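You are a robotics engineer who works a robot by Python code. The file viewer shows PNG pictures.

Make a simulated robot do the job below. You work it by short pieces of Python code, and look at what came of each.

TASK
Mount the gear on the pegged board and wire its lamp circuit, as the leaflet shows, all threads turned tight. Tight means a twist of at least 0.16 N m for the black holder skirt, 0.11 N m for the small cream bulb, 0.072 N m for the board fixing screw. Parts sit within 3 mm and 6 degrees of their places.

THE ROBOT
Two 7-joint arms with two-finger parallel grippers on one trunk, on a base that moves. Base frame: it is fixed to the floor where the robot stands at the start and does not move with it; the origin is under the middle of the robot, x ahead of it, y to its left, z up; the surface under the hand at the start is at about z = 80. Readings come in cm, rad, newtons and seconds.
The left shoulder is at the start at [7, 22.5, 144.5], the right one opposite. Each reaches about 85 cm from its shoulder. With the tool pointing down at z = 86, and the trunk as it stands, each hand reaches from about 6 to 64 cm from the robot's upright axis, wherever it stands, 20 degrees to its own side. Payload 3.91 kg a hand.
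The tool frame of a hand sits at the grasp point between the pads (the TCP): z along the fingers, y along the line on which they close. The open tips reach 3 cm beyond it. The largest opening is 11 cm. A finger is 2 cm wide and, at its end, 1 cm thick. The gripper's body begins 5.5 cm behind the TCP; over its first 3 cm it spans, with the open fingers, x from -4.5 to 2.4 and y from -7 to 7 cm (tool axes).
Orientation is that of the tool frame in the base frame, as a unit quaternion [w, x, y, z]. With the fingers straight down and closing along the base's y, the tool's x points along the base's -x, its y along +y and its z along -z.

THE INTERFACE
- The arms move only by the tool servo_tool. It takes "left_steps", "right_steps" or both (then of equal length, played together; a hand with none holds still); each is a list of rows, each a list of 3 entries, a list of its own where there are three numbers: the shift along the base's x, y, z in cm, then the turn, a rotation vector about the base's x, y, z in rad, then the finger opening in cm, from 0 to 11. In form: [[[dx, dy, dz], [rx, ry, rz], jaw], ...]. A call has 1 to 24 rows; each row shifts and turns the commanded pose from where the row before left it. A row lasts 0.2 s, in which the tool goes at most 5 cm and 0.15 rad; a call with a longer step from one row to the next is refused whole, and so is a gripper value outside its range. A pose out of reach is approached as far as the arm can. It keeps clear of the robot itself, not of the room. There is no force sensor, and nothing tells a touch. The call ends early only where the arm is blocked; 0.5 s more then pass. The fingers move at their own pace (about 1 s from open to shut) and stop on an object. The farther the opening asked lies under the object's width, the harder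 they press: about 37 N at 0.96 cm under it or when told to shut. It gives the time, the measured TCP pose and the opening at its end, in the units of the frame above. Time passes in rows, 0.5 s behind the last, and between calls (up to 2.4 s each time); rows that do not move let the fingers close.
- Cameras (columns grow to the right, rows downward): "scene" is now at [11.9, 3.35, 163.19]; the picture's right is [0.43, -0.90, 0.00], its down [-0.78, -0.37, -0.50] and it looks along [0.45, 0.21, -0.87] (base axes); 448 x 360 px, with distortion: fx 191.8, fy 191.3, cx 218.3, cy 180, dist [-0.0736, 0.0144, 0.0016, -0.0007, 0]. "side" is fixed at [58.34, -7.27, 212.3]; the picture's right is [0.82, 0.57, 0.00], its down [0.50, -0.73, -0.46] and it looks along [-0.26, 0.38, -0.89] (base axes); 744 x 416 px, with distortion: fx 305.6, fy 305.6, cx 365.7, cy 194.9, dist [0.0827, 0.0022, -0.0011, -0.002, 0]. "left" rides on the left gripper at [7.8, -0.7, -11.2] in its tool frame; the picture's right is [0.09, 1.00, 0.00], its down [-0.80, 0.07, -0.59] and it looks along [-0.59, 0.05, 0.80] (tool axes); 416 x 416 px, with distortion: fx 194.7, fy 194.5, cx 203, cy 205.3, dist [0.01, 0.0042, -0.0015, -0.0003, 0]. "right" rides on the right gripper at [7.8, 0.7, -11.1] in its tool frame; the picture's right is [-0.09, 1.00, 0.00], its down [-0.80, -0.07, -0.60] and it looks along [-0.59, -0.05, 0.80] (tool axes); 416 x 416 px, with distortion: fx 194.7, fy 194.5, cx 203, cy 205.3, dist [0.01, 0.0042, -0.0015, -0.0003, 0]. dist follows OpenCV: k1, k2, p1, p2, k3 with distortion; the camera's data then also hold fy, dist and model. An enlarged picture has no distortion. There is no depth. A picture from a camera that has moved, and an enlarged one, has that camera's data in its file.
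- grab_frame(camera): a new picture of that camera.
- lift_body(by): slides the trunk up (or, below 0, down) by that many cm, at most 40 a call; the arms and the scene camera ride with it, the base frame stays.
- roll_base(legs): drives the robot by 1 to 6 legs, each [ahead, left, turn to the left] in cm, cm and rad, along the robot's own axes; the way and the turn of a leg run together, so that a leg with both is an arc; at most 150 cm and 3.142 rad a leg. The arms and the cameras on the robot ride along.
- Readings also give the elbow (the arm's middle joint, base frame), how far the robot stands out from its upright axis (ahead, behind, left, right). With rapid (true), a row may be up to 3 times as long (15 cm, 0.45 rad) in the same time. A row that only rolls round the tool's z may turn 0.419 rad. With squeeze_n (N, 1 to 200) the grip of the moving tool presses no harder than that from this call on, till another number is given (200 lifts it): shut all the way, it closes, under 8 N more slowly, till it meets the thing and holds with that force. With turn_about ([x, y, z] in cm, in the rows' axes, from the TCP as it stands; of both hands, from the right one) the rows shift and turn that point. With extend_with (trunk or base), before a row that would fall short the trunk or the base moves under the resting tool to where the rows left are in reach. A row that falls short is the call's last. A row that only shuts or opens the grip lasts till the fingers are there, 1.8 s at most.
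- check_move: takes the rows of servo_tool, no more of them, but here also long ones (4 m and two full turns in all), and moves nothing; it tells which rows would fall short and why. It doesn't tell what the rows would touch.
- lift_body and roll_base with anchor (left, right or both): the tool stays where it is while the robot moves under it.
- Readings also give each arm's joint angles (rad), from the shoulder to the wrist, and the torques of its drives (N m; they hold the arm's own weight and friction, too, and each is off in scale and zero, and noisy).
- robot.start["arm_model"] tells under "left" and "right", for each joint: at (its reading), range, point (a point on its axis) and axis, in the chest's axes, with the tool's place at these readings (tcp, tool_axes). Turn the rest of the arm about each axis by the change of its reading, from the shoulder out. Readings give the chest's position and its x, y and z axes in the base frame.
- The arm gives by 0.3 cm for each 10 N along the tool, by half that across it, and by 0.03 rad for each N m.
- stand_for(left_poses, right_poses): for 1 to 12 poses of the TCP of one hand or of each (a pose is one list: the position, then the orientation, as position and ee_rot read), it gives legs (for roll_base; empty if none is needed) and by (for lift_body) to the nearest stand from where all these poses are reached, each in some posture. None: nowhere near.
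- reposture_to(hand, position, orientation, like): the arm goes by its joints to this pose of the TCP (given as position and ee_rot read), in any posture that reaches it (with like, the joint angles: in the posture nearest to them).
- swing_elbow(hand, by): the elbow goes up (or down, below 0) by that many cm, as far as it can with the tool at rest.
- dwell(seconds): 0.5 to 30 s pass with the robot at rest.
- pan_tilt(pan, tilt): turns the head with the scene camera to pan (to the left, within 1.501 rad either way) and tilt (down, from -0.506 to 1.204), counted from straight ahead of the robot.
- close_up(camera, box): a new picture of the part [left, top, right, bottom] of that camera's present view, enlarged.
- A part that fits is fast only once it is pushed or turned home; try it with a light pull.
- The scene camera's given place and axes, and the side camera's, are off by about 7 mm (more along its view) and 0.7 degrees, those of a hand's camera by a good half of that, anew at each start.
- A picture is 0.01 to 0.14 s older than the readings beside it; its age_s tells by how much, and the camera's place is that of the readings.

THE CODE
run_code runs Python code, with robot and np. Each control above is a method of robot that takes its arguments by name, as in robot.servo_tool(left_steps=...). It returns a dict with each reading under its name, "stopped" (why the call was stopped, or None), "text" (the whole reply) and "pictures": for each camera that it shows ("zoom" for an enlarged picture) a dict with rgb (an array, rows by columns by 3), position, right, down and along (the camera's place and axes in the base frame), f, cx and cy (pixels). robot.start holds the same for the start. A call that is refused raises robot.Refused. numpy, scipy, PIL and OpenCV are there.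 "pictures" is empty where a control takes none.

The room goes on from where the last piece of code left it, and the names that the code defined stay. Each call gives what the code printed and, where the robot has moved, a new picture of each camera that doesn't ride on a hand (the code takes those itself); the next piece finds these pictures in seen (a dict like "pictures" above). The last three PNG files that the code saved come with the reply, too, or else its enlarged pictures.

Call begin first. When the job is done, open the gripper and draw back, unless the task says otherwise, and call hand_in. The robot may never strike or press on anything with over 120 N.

Request:
begin()

```text
The code runs in /workdir/runs/start0.
t: 0.0
left_position: [36.16, 36.3, 109.29]
left_ee_rot: [0.0, 0.001, 1.0, 0.0]
left_grip_width: 11.01
left_joint angles: [-0.761, 1.969, 0.271, 2.086, -0.976, 0.002, 2.292]
left_joint torques: [8.87, 6.66, 7.14, -0.98, -0.09, -0.05, 0.01]
left_elbow: [16.71, 49.94, 151.8]
right_position: [44.32, -1.47, 106.94]
right_ee_rot: [-0.001, 0.0, 1.0, -0.001]
right_grip_width: 10.97
right_joint angles: [0.175, -0.103, -0.496, 1.724, -0.023, -1.923, 0.527]
right_joint torques: [10.65, -6.54, -0.58, 7.09, -0.03, -0.11, -0.02]
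right_elbow: [13.84, -18.27, 115.53]
trunk travel left (down, up): [-94.0, 0.0]
robot x, y, heading: [0.04, 0.03, 0.001]
stands out: [49.4, 26.5, 58.1, 28.3]
chest position: [0.45, 0.33, 144.36]
chest axes: [[1.0, 0.0, -0.0031], [0.0, 1.0, -0.0019], [0.0031, 0.0019, 1.0]]
head pan, tilt: [0.445, 1.047]
at 0 s; pictures: scene, side
```

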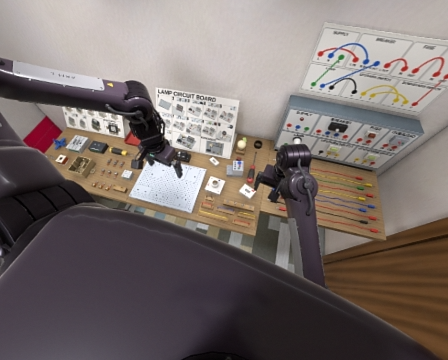

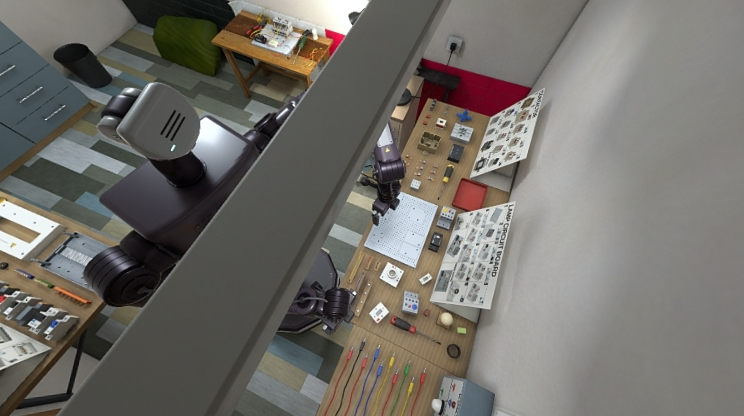

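```python
import os, json
from PIL import Image
print(robot.start.keys())
print(robot.start['arm_model'])
def save(p,name,scale=1):
    im=Image.fromarray(np.asarray(p['rgb']).astype(np.uint8))
    if scale!=1: im=im.resize((int(im.width*scale),int(im.height*scale)),Image.LANCZOS)
    im.save(name)
r=robot.close_up(camera='scene',box=[150,80,250,165])
print(r['text'])
p=r['pictures']['zoom']
print({k:(v if k!='rgb' else v.shape) for k,v in p.items()})
save(p,'a.png')
for c in ['left','right']:
    r=robot.grab_frame(camera=c)
    p=r['pictures'][c]
    print({k:(v if k!='rgb' else v.shape) for k,v in p.items()})
    save(p,c+'.png',2)
```

```text
dict_keys(['stopped', 'text', 't', 'left_position', 'left_ee_rot', 'left_grip_width', 'left_joint angles', 'left_joint torques', 'left_elbow', 'right_position', 'right_ee_rot', 'right_grip_width', 'right_joint angles', 'right_joint torques', 'right_elbow', 'trunk travel left (down, up)', 'robot x, y, heading', 'stands out', 'chest position', 'chest axes', 'head pan, tilt', 'pictures', 'arm_model'])
{'left': {'at': [-0.76044, 1.96803, 0.27088, 2.08567, -0.97494, 0.00262, 2.29144], 'range': [[-1.15192, 2.96706], [-0.40143, 2.56563], [-2.56563, 2.56563], [0.03491, 2.51327], [-1.46608, 1.46608], [-2.00713, 2.00713], [-3.00197, 3.00197]], 'point': [[6.55, 15.23, 0.07], [6.55, 22.23, 0.08], [8.94, 30.52, 2.63], [16.26, 49.67, 7.6], [35.42, 35.7, -8.32], [35.48, 35.73, -15.82], [35.51, 35.75, -21.32]], 'axis': [[0.0, -1.0, -0.0019], [0.7268, 0.0013, -0.6869], [-0.2657, -0.9216, -0.2829], [-0.4159, 0.3743, -0.8288], [-0.6595, -0.7516, -0.0085], [-0.7516, 0.6596, -0.0022], [-0.0055, -0.003, 1.0]], 'slides': [False, False, False, False, False, False, False], 'tcp': [35.58, 35.79, -34.82], 'tool_axes': [[-1.0, -0.0004, -0.0055], [-0.0004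, 1.0, 0.003], [0.0055, 0.003, -1.0]]}, 'right': {'at': [0.17366, -0.10385, -0.4962, 1.72351, -0.02234, -1.92335, 0.52691], 'range': [[-1.15192, 2.96706], [-0.40143, 2.56563], [-2.56563, 2.56563], [0.03491, 2.51327], [-1.46608, 1.46608], [-2.00713, 2.00713], [-3.00197, 3.00197]], 'point': [[6.55, -15.77, 0.01], [6.55, -22.77, 0.0], [8.12, -21.82, -8.81], [13.51, -18.66, -28.96], [37.5, -5.44, -20.84], [43.57, -1.9, -18.21], [43.6, -1.89, -23.71]], 'axis': [[0.0, -1.0, -0.0019], [-0.9844, 0.0003, -0.1759], [0.175, 0.1055, -0.9789], [0.4847, -0.8746, -0.0076], [0.3034, 0.1762, -0.9364], [0.503, -0.8643, 0.0003], [0.0053, 0.0028, -1.0]], 'slides': [False, False, False, False, False, False, False], 'tcp': [43.67, -1.85, -37.21], 'tool_axes': [[-1.0, -0.0001, -0.0053], [-0.0001, 1.0, 0.0028], [0.0053, 0.0028, -1.0]]}}
4.06 times; it has an f, cx and cy of its own
{'position': array([ 11.9 ,   3.35, 163.19]), 'right': array([ 4.309e-01, -9.024e-01,  3.000e-04]), 'down': array([-0.783 , -0.3741, -0.497 ]), 'along': array([ 0.4486,  0.2139, -0.8677]), 'f': 778.2, 'cx': 300.7, 'cy': 419.6, 'age_s': 0.048, 'rgb': (358, 448, 3)}
{'position': array([ 28.39,  35.66, 120.51]), 'right': array([-8.810e-02,  9.961e-01, -3.000e-04]), 'down': array([0.8013, 0.071 , 0.594 ]), 'along': array([ 0.5917,  0.0521, -0.8044]), 'f': 194.7, 'cx': 203.0, 'cy': 205.3, 'fy': 194.5, 'dist': array([ 0.01  ,  0.0042, -0.0015, -0.0003,  0.    ]), 'model': 'radial', 'age_s': 0.038, 'rgb': (416, 416, 3)}
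{'position': array([ 36.61,  -0.76, 118.02]), 'right': array([ 0.0877,  0.9961, -0.0026]), 'down': array([ 0.8013, -0.069 ,  0.5944]), 'along': array([ 0.5919, -0.0543, -0.8042]), 'f': 194.7, 'cx': 203.0, 'cy': 205.3, 'fy': 194.5, 'dist': array([ 0.01  ,  0.0042, -0.0015, -0.0003,  0.    ]), 'model': 'radial', 'age_s': 0.034, 'rgb': (416, 416, 3)}
at 0 s; pictures: a.png, left.png, right.png
```

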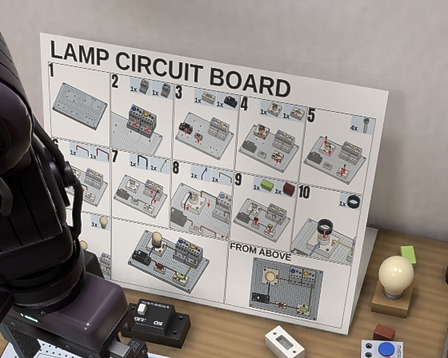

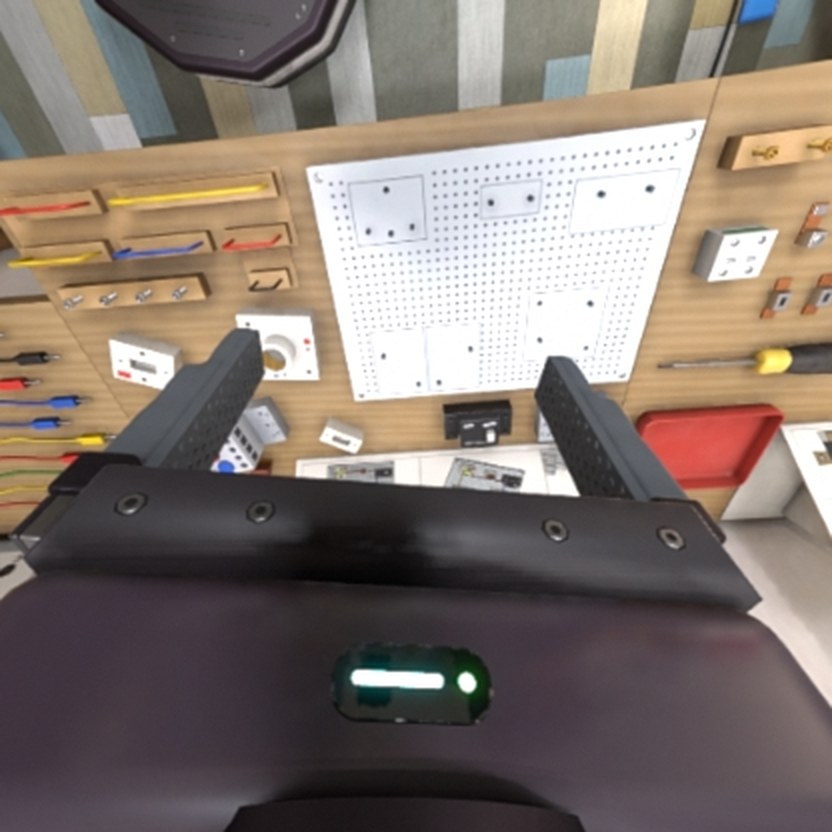

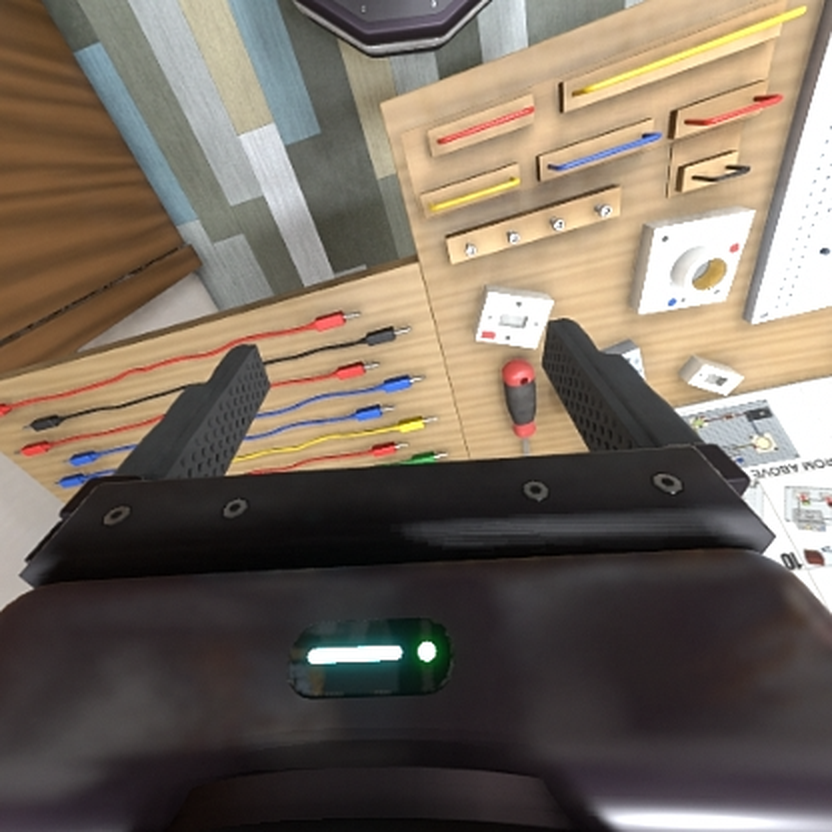

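```python
import time
def zoom(cam,box,name=None,scale=2,rot=0):
    r=robot.close_up(camera=cam,box=[int(round(b)) for b in box])
    p=r['pictures']['zoom']
    if name:
        im=Image.fromarray(np.asarray(p['rgb']).astype(np.uint8))
        if scale!=1: im=im.resize((int(im.width*scale),int(im.height*scale)),Image.LANCZOS)
        if rot: im=im.rotate(rot,expand=True)
        im.save(name)
    return p
p=zoom('side',[420,195,530,315],'a.png',2,90)
print(p['rgb'].shape,p['f'])
p=zoom('side',[340,170,490,370],'b.png',2,0)
print(p['rgb'].shape,p['f'])
p=zoom('scene',[120,130,280,240],'c.png',2,0)
print(p['rgb'].shape,p['f'])
```

```text
(417, 744, 3) 1075.5
(417, 744, 3) 651.2
(358, 448, 3) 526.2
at 0 s; pictures: a.png, b.png, c.png
```

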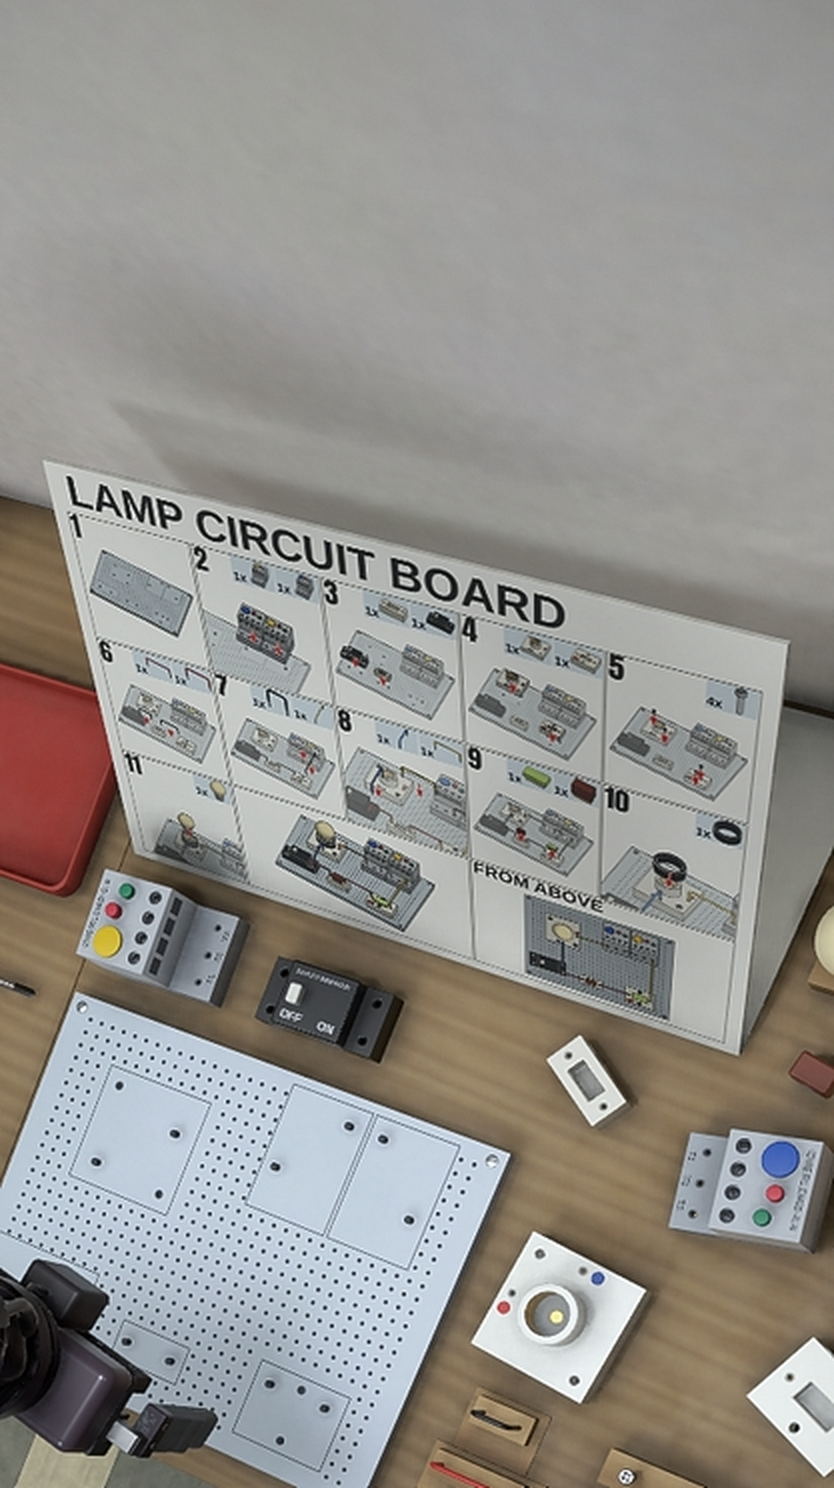

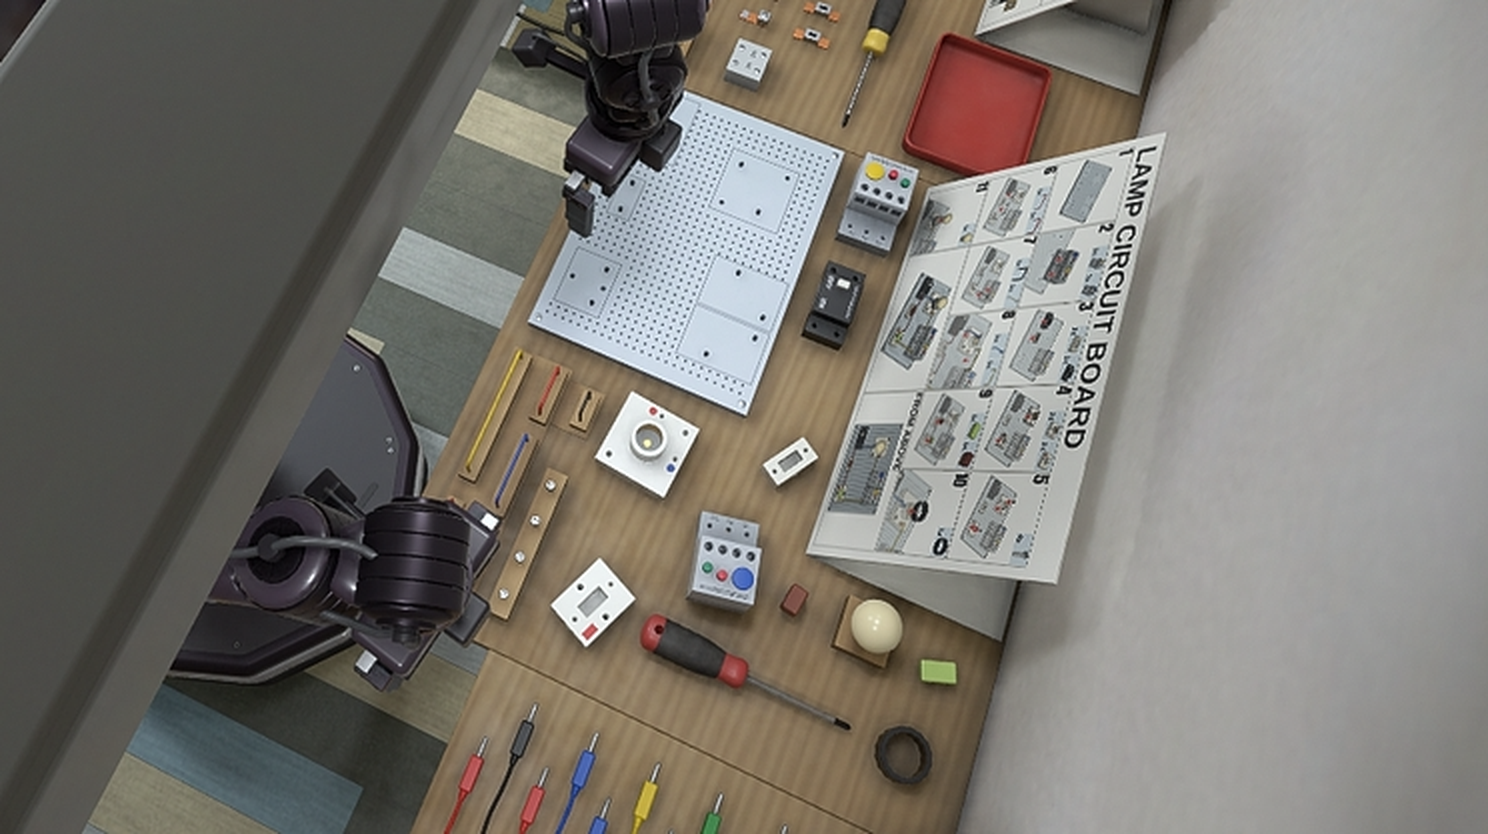

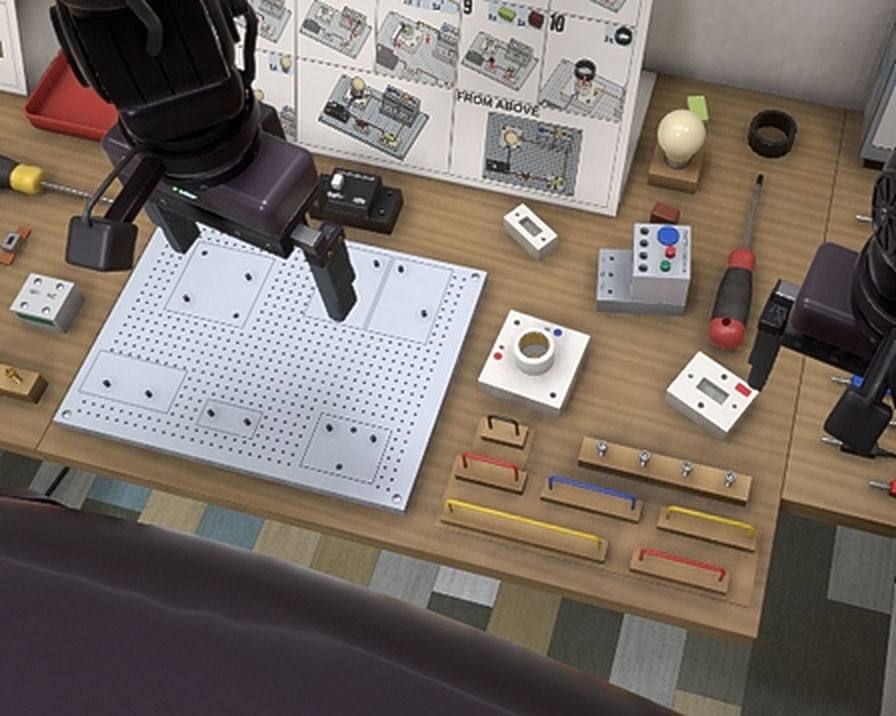

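```python
lib = r'''
import numpy as np, cv2, time
from PIL import Image, ImageDraw
from scipy.spatial.transform import Rotation as Rot
np.set_printoptions(precision=3,suppress=True,linewidth=150)
def q2R(q): return Rot.from_quat([q[1],q[2],q[3],q[0]]).as_matrix()
def R2q(R):
    q=Rot.from_matrix(R).as_quat(); return [float(q[3]),float(q[0]),float(q[1]),float(q[2])]
def rv(v): return Rot.from_rotvec(np.array(v,float)).as_matrix()
def Rz(deg): return rv([0,0,np.radians(deg)])
def Ry(deg): return rv([0,np.radians(deg),0])
def Rx(deg): return rv([np.radians(deg),0,0])
RD=np.diag([-1.,1,-1])
def unit(v):
    v=np.array(v,float); return v/np.linalg.norm(v)
def camR(p):
    M=np.array([p['right'],p['down'],p['along']],float).T
    u,s,vt=np.linalg.svd(M); return u@vt
def proj(p,X):
    X=np.array(X,float); sh=X.shape[:-1]
    Xc=(X.reshape(-1,3)-np.array(p['position']))@camR(p)
    x=Xc[:,0]/Xc[:,2]; y=Xc[:,1]/Xc[:,2]
    if p.get('dist') is not None:
        k1,k2,p1,p2,k3=p['dist']; r2=x*x+y*y
        f=1+k1*r2+k2*r2**2+k3*r2**3
        x,y=x*f+2*p1*x*y+p2*(r2+2*x*x), y*f+p1*(r2+2*y*y)+2*p2*x*y
    uv=np.stack([p['f']*x+p['cx'],p.get('fy',p['f'])*y+p['cy']],-1)
    uv[Xc[:,2]<=0]=-1e4
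    return uv.reshape(sh+(2,))
def ray(p,uv):
    uv=np.array(uv,float); sh=uv.shape[:-1]; uv=uv.reshape(-1,2)
    x0=(uv[:,0]-p['cx'])/p['f']; y0=(uv[:,1]-p['cy'])/p.get('fy',p['f'])
    x,y=x0.copy(),y0.copy()
    if p.get('dist') is not None:
        k1,k2,p1,p2,k3=p['dist']
        for i in range(20):
            r2=x*x+y*y; f=1+k1*r2+k2*r2**2+k3*r2**3
            x,y=(x0-2*p1*x*y-p2*(r2+2*x*x))/f,(y0-p1*(r2+2*y*y)-2*p2*x*y)/f
    d=np.stack([x,y,np.ones_like(x)],-1)@camR(p).T
    d/=np.linalg.norm(d,axis=1,keepdims=True)
    return d.reshape(sh+(3,))
def onz(p,uv,z):
    d=ray(p,uv); o=np.array(p['position'])
    return o+d*((z-o[2])/d[...,2])[...,None]
def tri(obs):
    A=np.zeros((3,3)); b=np.zeros(3)
    for p,uv in obs:
        d=ray(p,uv); M=np.eye(3)-np.outer(d,d); A+=M; b+=M@np.array(p['position'])
    X=np.linalg.solve(A,b)
    res=[np.linalg.norm(np.cross(X-np.array(p['position']),ray(p,uv))) for p,uv in obs]
    return X,np.array(res)
def warp(p,o,ex,ey,w,h,s):
    # picture of plane: pixel (i,j) -> o + i/s*ex + j/s*ey
    I,J=np.meshgrid(np.arange(int(w*s)),np.arange(int(h*s)))
    X=np.array(o)+I[...,None]/s*np.array(ex)+J[...,None]/s*np.array(ey)
    uv=proj(p,X).astype(np.float32)
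    return cv2.remap(np.asarray(p['rgb']).astype(np.uint8),uv[...,0],uv[...,1],cv2.INTER_CUBIC)
def sv(a,name,scale=1,rot=0):
    if isinstance(a,dict): a=a['rgb']
    im=Image.fromarray(np.asarray(a).astype(np.uint8))
    if scale!=1: im=im.resize((int(im.width*scale),int(im.height*scale)),Image.BICUBIC)
    if rot: im=im.rotate(rot,expand=True)
    im.save(name)
'''
open('/workdir/lib1.py','w').write(lib)
exec(lib)
pz=zoom('side',[340,170,490,370])
ps=zoom('scene',[120,130,280,240])
def top(p,x0,x1,y0,y1,z,s):
    a=warp(p,[x1,y1,z],[0,-1,0],[-1,0,0],y1-y0,x1-x0,s).copy()
    for x in range(int(np.ceil(x0/10)*10),int(x1),10):
        j=int((x1-x)*s); cv2.line(a,(0,j),(12,j),(255,255,0),1); cv2.putText(a,str(x),(14,j+4),0,0.4,(255,255,0),1)
    for y in range(int(np.ceil(y0/10)*10),int(y1),10):
        i=int((y1-y)*s); cv2.line(a,(i,0),(i,12),(255,255,0),1); cv2.putText(a,str(y),(i-8,25),0,0.4,(255,255,0),1)
    return a
sv(top(pz,15,90,-20,70,80,12),'a.png')
sv(top(ps,15,90,-20,70,80,12),'b.png')
```

```text
at 0 s; pictures: a.png, b.png
```

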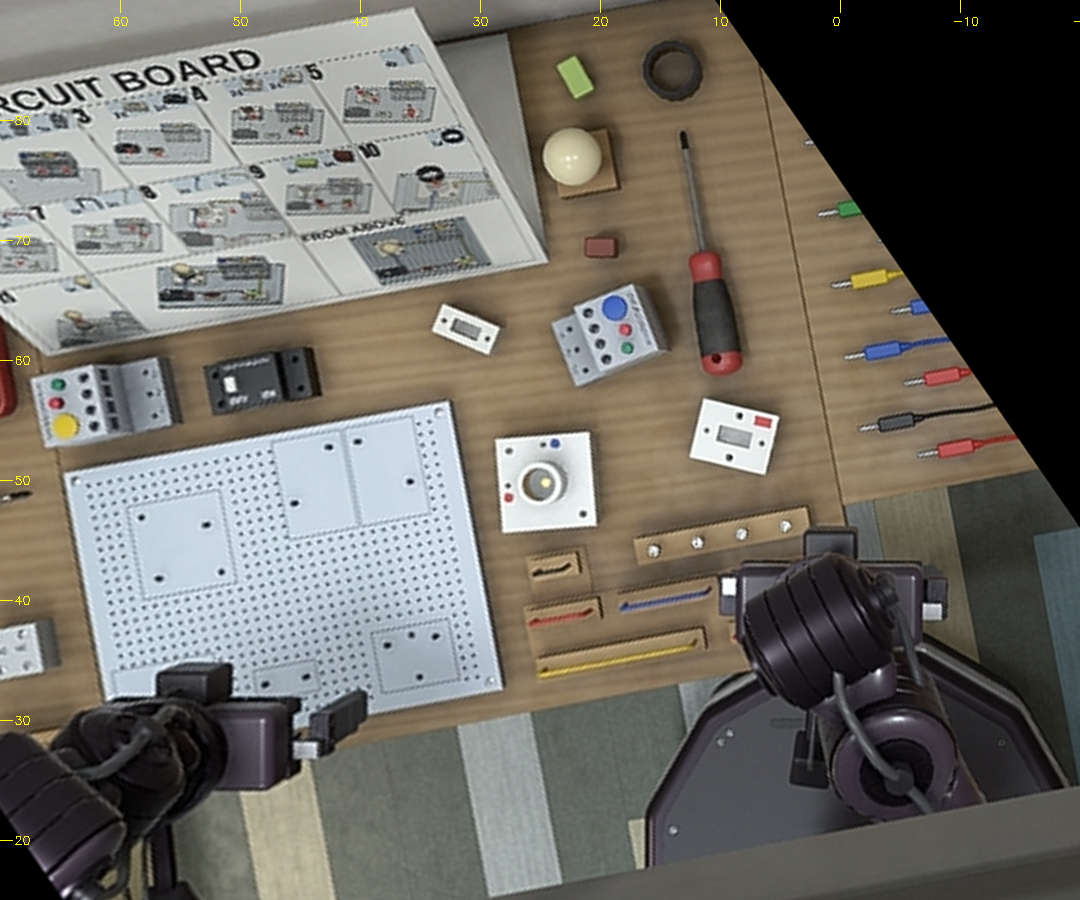

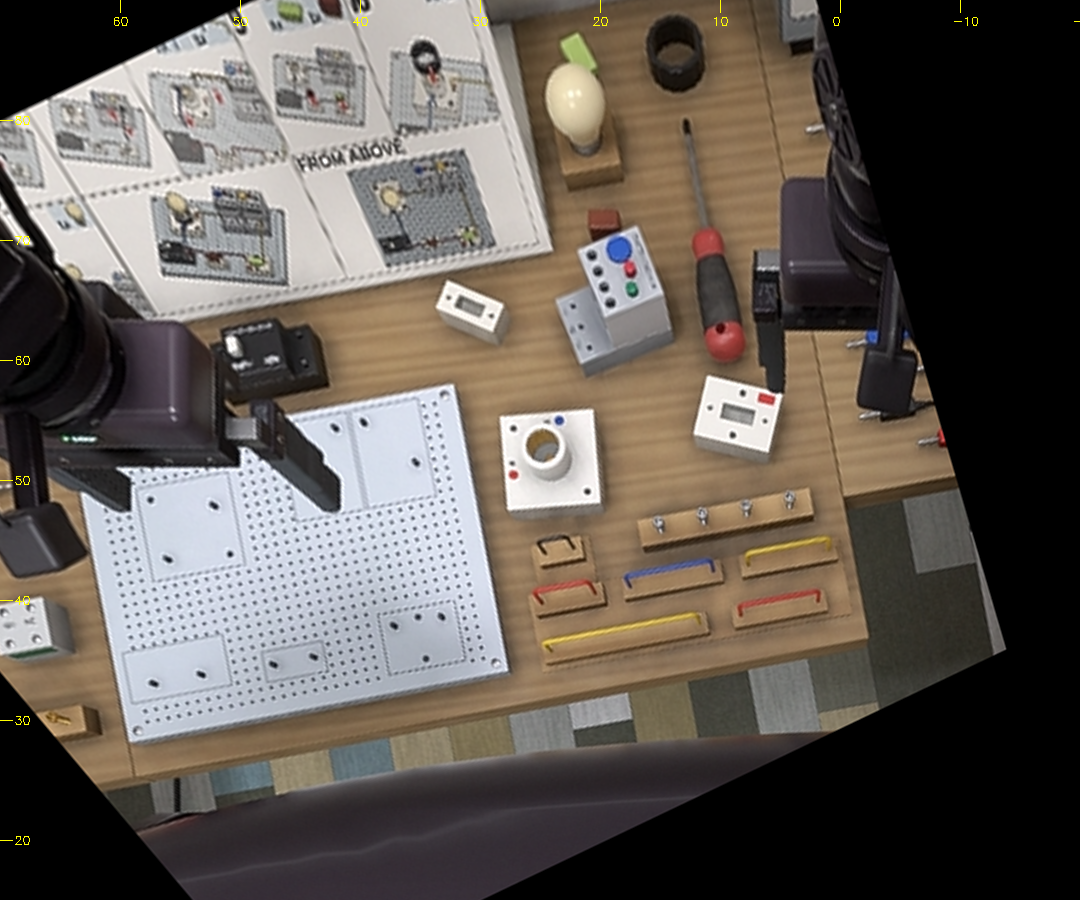

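```python
lib2 = r'''
S={'last':robot.start}
JAW={'left':11.0,'right':11.0}
def upd(r):
    if 'left_position' in r: S['last']=r
    return r
def pose(h):
    r=S['last']; return np.array(r[h+'_position'],float), q2R(r[h+'_ee_rot'])
def jaw(h): return S['last'][h+'_grip_width']
def rows_between(p0,R0,p1,R1,j,step=4.0,astep=0.12,n=None):
    dp=np.array(p1,float)-p0; dr=Rot.from_matrix(R1@R0.T).as_rotvec()
    if n is None: n=int(max(1,np.ceil(np.linalg.norm(dp)/step-1e-9),np.ceil(np.linalg.norm(dr)/astep-1e-9)))
    return [[(dp/n).tolist(),(dr/n).tolist(),float(j)] for i in range(n)]
def play(h,rows,**kw):
    r=None
    for i in range(0,len(rows),24):
        r=upd(robot.servo_tool(**{h+'_steps':rows[i:i+24]},**kw))
        if r['stopped']:
            print('STOPPED',r['stopped']); break
    JAW[h]=rows[-1][2]
    return r
def st(h):
    r=S['last']; p,R=pose(h)
    print(h,'t',r['t'],'p',p,'z',R[:,2],'x',R[:,0],'jaw',r[h+'_grip_width'],'q',np.array(r[h+'_joint angles']),'elb',r[h+'_elbow'])
def grab(c,name=None,scale=2,rot=0):
    p=robot.grab_frame(camera=c)['pictures'][c]
    if name: sv(p,name,scale,rot)
    return p
'''
open('/workdir/lib2.py','w').write(lib2)
exec(lib2)
# leaflet corners by triangulation from side and scene
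pl=zoom('side',[420,195,530,315])
pc=zoom('scene',[150,80,250,165])
def unrot(x,y): # from 2x, rot 90 ccw picture
    return (744-y/2, x/2)
for a,b in [((44,461),(40,33)),((789,641),(390,91)),((738,1053),(347,335))]:
    print(tri([(pl,unrot(*a)),(pc,b)]))
p0,R0=pose('left')
R1=Rz(10)@Ry(-35)@RD
print(R1)
rows=rows_between(p0,R0,[50,45,112],R1,11)
print(robot.check_move(left_steps=rows)['text'])
```

```text
(array([ 75.422,  68.167, 106.379]), array([0.429, 0.429]))
(array([ 83.277,  26.7  , 106.582]), array([0.244, 0.244]))
(array([68.331, 23.865, 81.156]), array([0.255, 0.255]))
[[-0.807 -0.174  0.565]
 [-0.142  0.985  0.1  ]
 [-0.574  0.    -0.819]]
every row is in reach
at 0 s; pictures: scene, side, 010_zoom.png, 011_zoom.png
```

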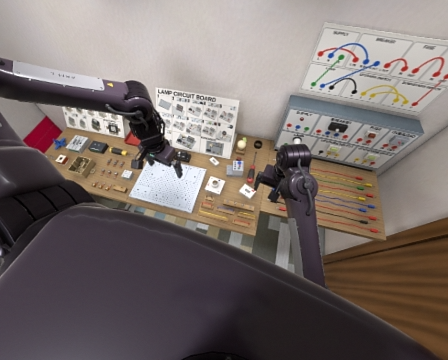

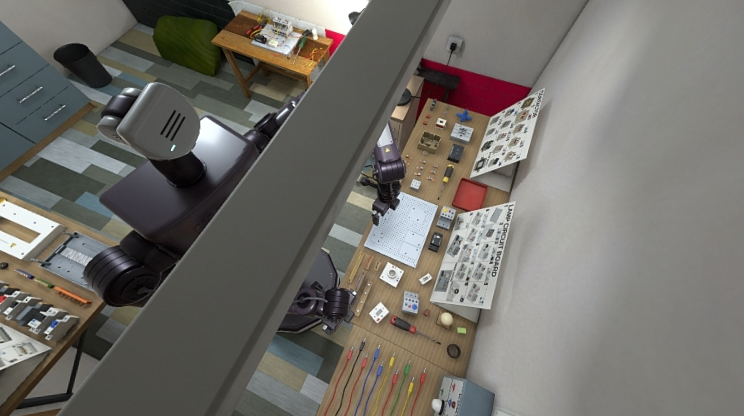

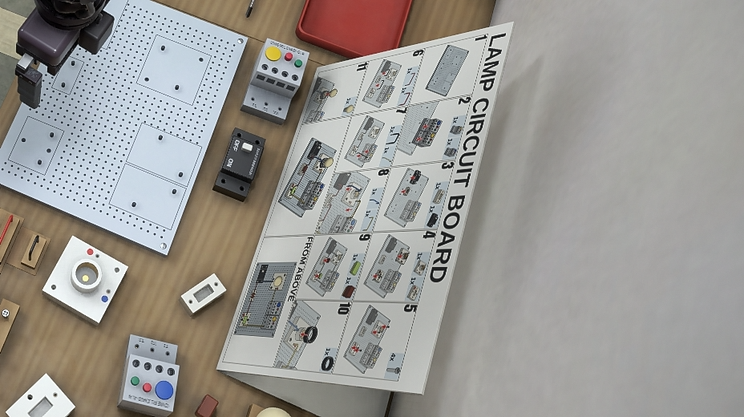

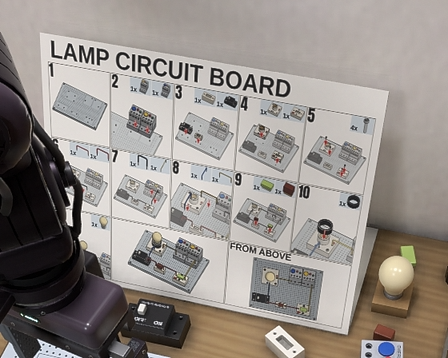

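```python
p0,R0=pose('left')
R1=Rz(10)@Ry(-40)@RD
rows=rows_between(p0,R0,[60,44,107],R1,11)
print(robot.check_move(left_steps=rows)['text'])
r=play('left',rows); print(r['text'])
p=grab('left','a.png',2,180)
```

```text
every row is in reach
t: 2.8
left_position: [60.2, 43.8, 107.01]
left_ee_rot: [0.34, -0.082, 0.936, 0.029]
left_grip_width: 11.01
left_joint angles: [-1.145, 2.375, 0.159, 1.541, -0.054, -0.243, 2.51]
left_joint torques: [14.1, 2.92, 4.61, -4.45, 0.73, -0.41, -0.02]
left_elbow: [27.57, 43.3, 151.58]
right_position: [44.31, -1.45, 106.98]
right_ee_rot: [-0.001, 0.0, 1.0, -0.001]
right_grip_width: 10.97
right_joint angles: [0.173, -0.103, -0.499, 1.726, -0.023, -1.925, 0.529]
right_joint torques: [10.33, -6.26, -0.74, 6.9, -0.05, -0.11, 0.01]
right_elbow: [14.08, -18.58, 115.54]
left joints allow a turn about the tool's z of: [5.585, -0.524]
trunk travel left (down, up): [-94.0, 0.0]
robot x, y, heading: [0.04, 0.03, 0.001]
stands out: [63.9, 26.5, 50.8, 28.3]
chest position: [0.63, 0.29, 144.55]
chest axes: [[1.0, -0.0001, -0.0037], [0.0, 1.0, -0.0018], [0.0037, 0.0018, 1.0]]
head pan, tilt: [0.445, 1.047]
at 3 s; pictures: scene, side, a.png
```

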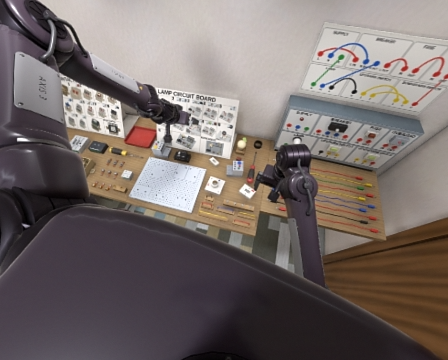

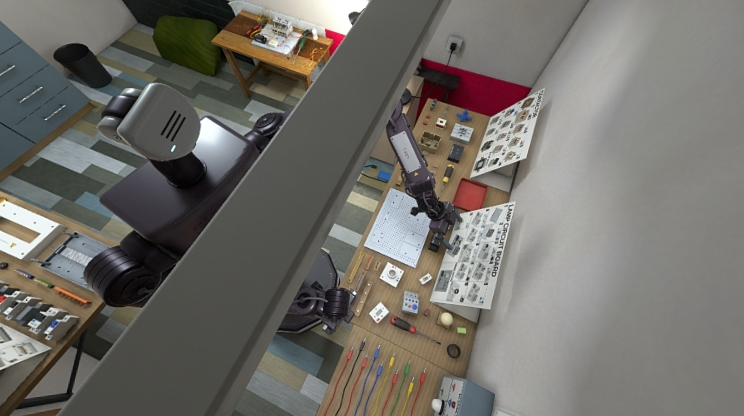

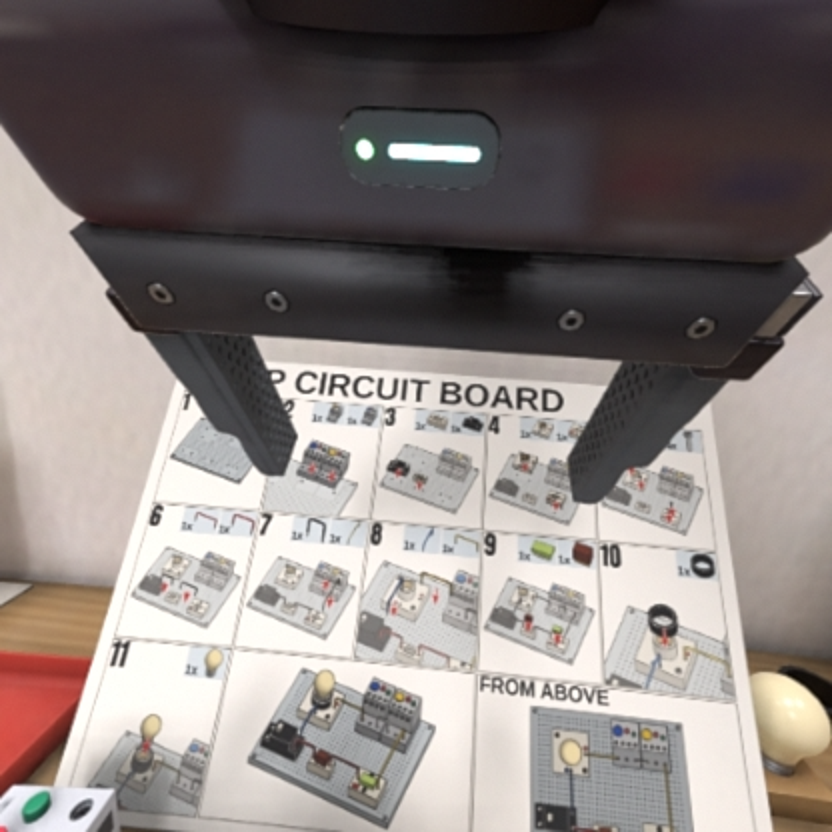

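```python
def zr(cam,X,Y,w,name,scale=2.4):
    u,v=416-X/2,416-Y/2
    u=min(max(u,w/2),416-w/2); v=min(max(v,w/2),416-w/2)
    return zoom(cam,[u-w/2,v-w/2,u+w/2,v+w/2],name,scale,180)
zr('left',325,460,69,'a.png');zr('left',432,468,69,'b.png');zr('left',540,478,69,'c.png');
```

```text
at 3 s; pictures: a.png, b.png, c.png
```

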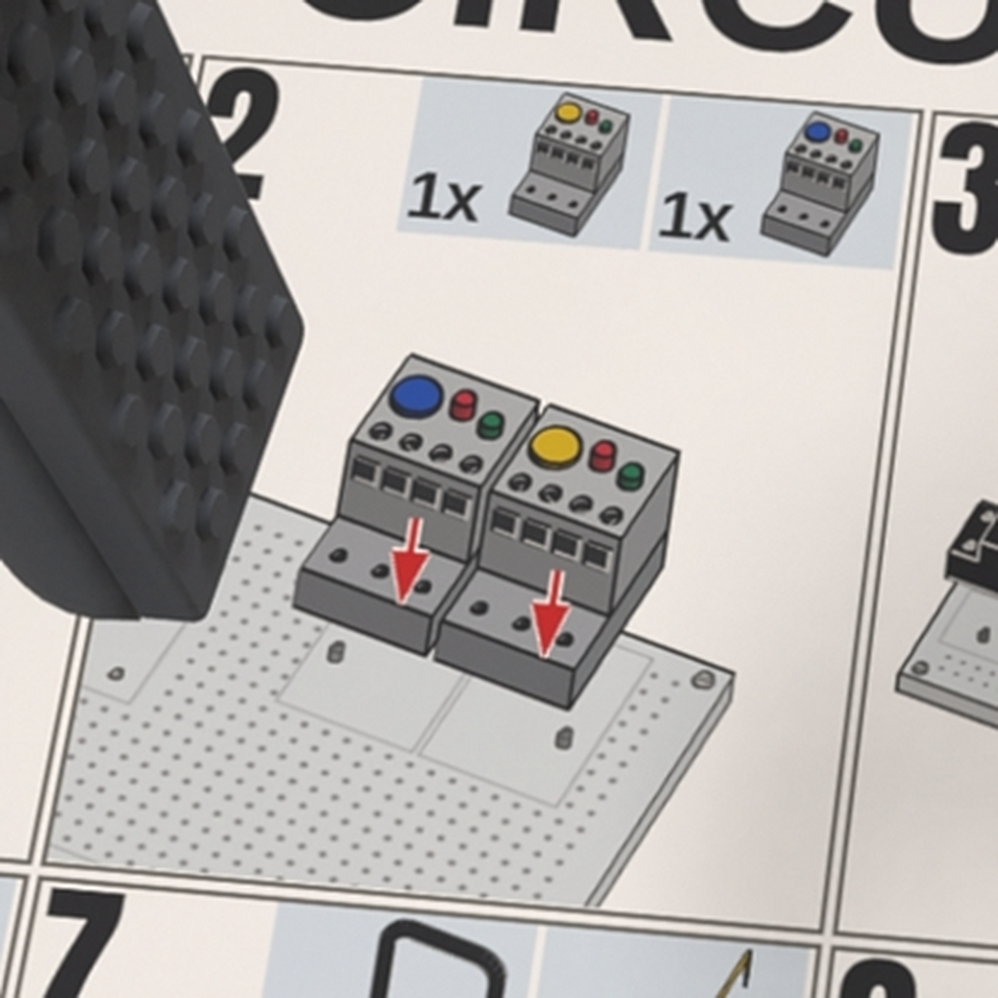

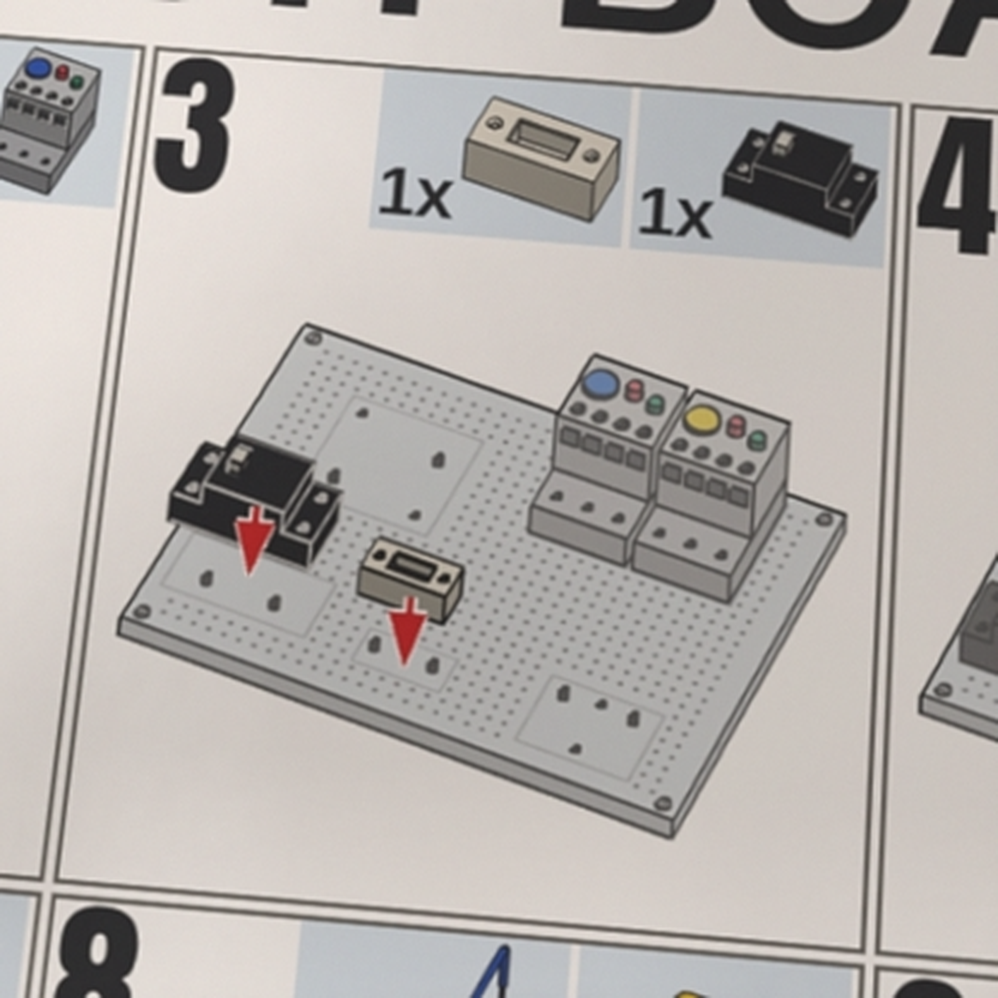

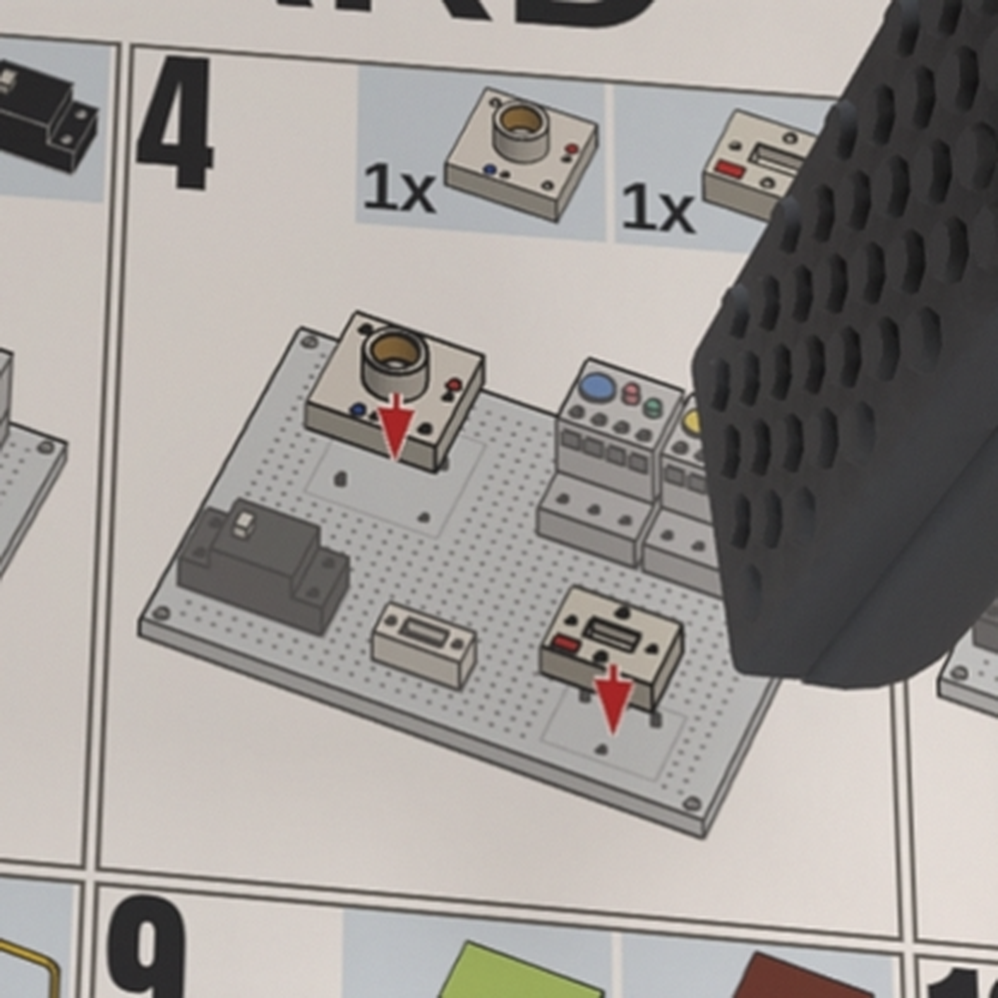

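```python
zr('left',188,575,69,'a.png');zr('left',305,585,69,'b.png');zr('left',420,598,72,'c.png');
```

```text
at 3 s; pictures: a.png, b.png, c.png
```

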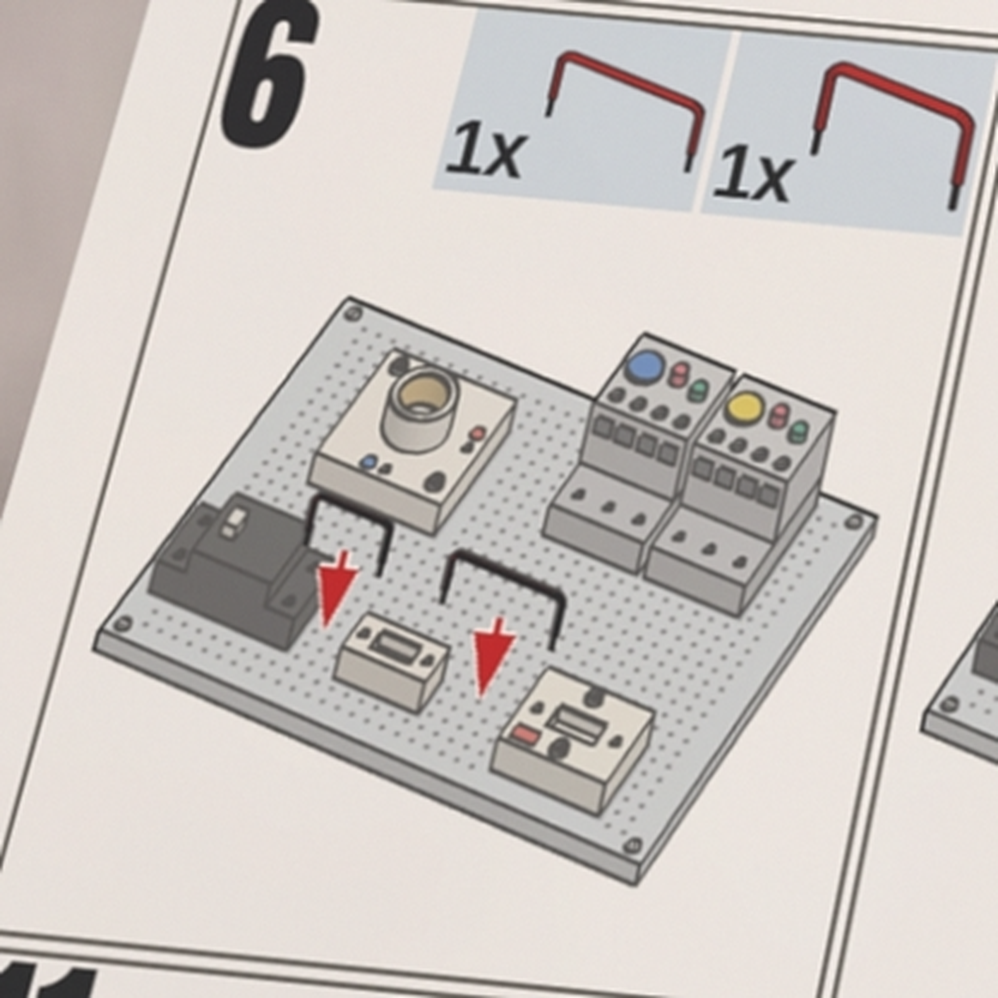

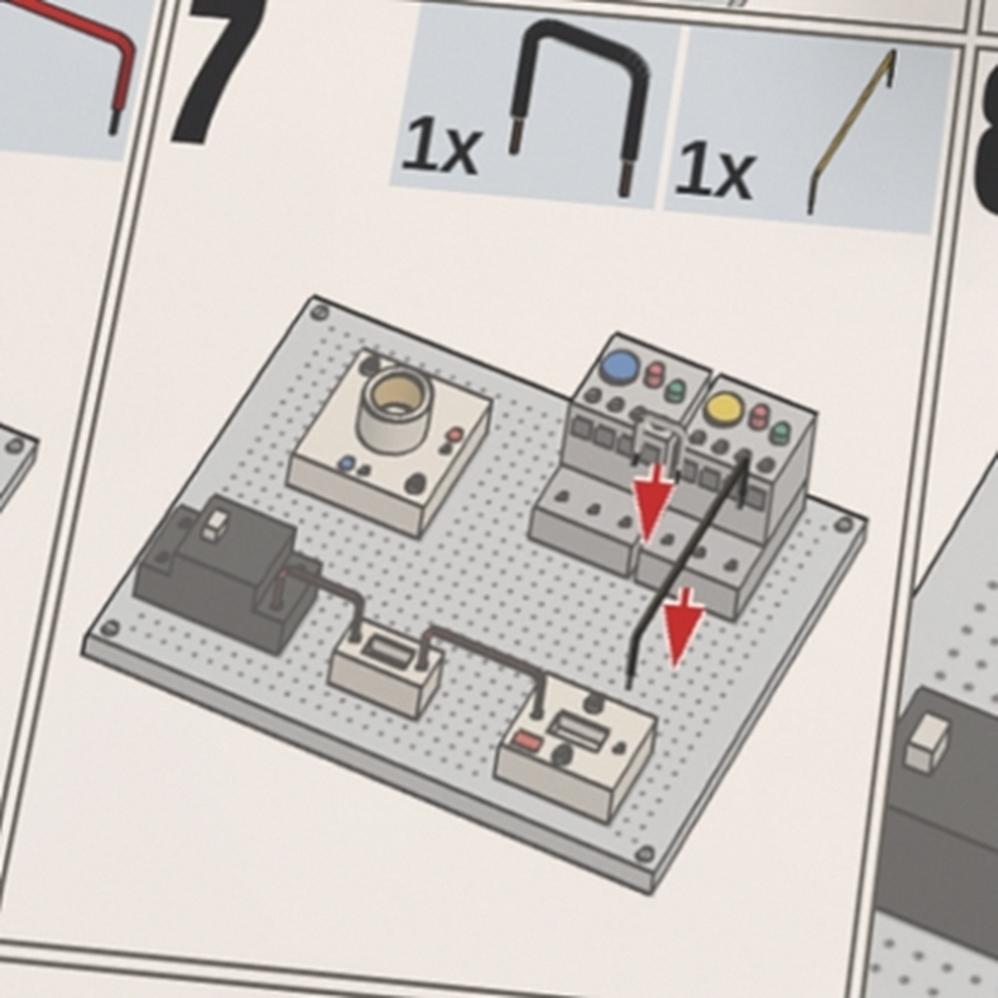

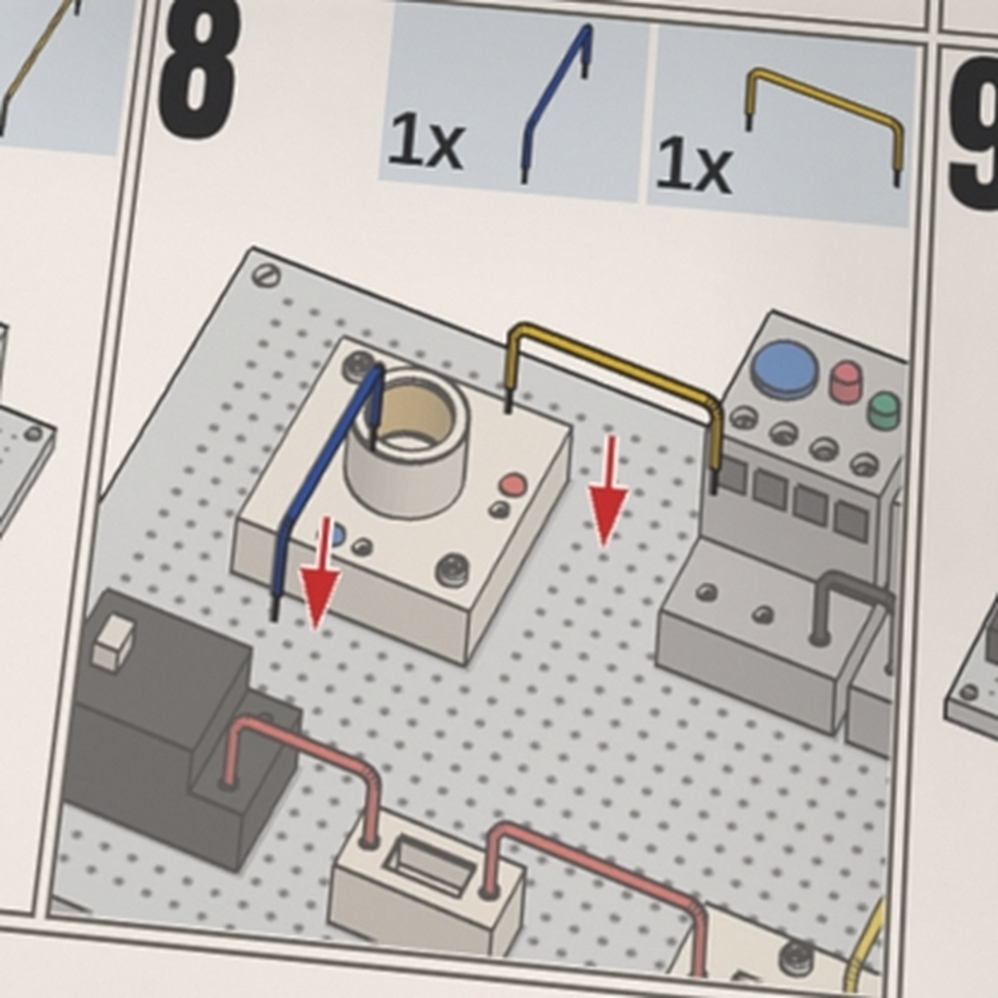

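```python
zr('left',540,605,72,'a.png');zr('left',665,620,76,'b.png');zr('left',342,745,100,'c.png');
```

```text
at 3 s; pictures: a.png, b.png, c.png
```

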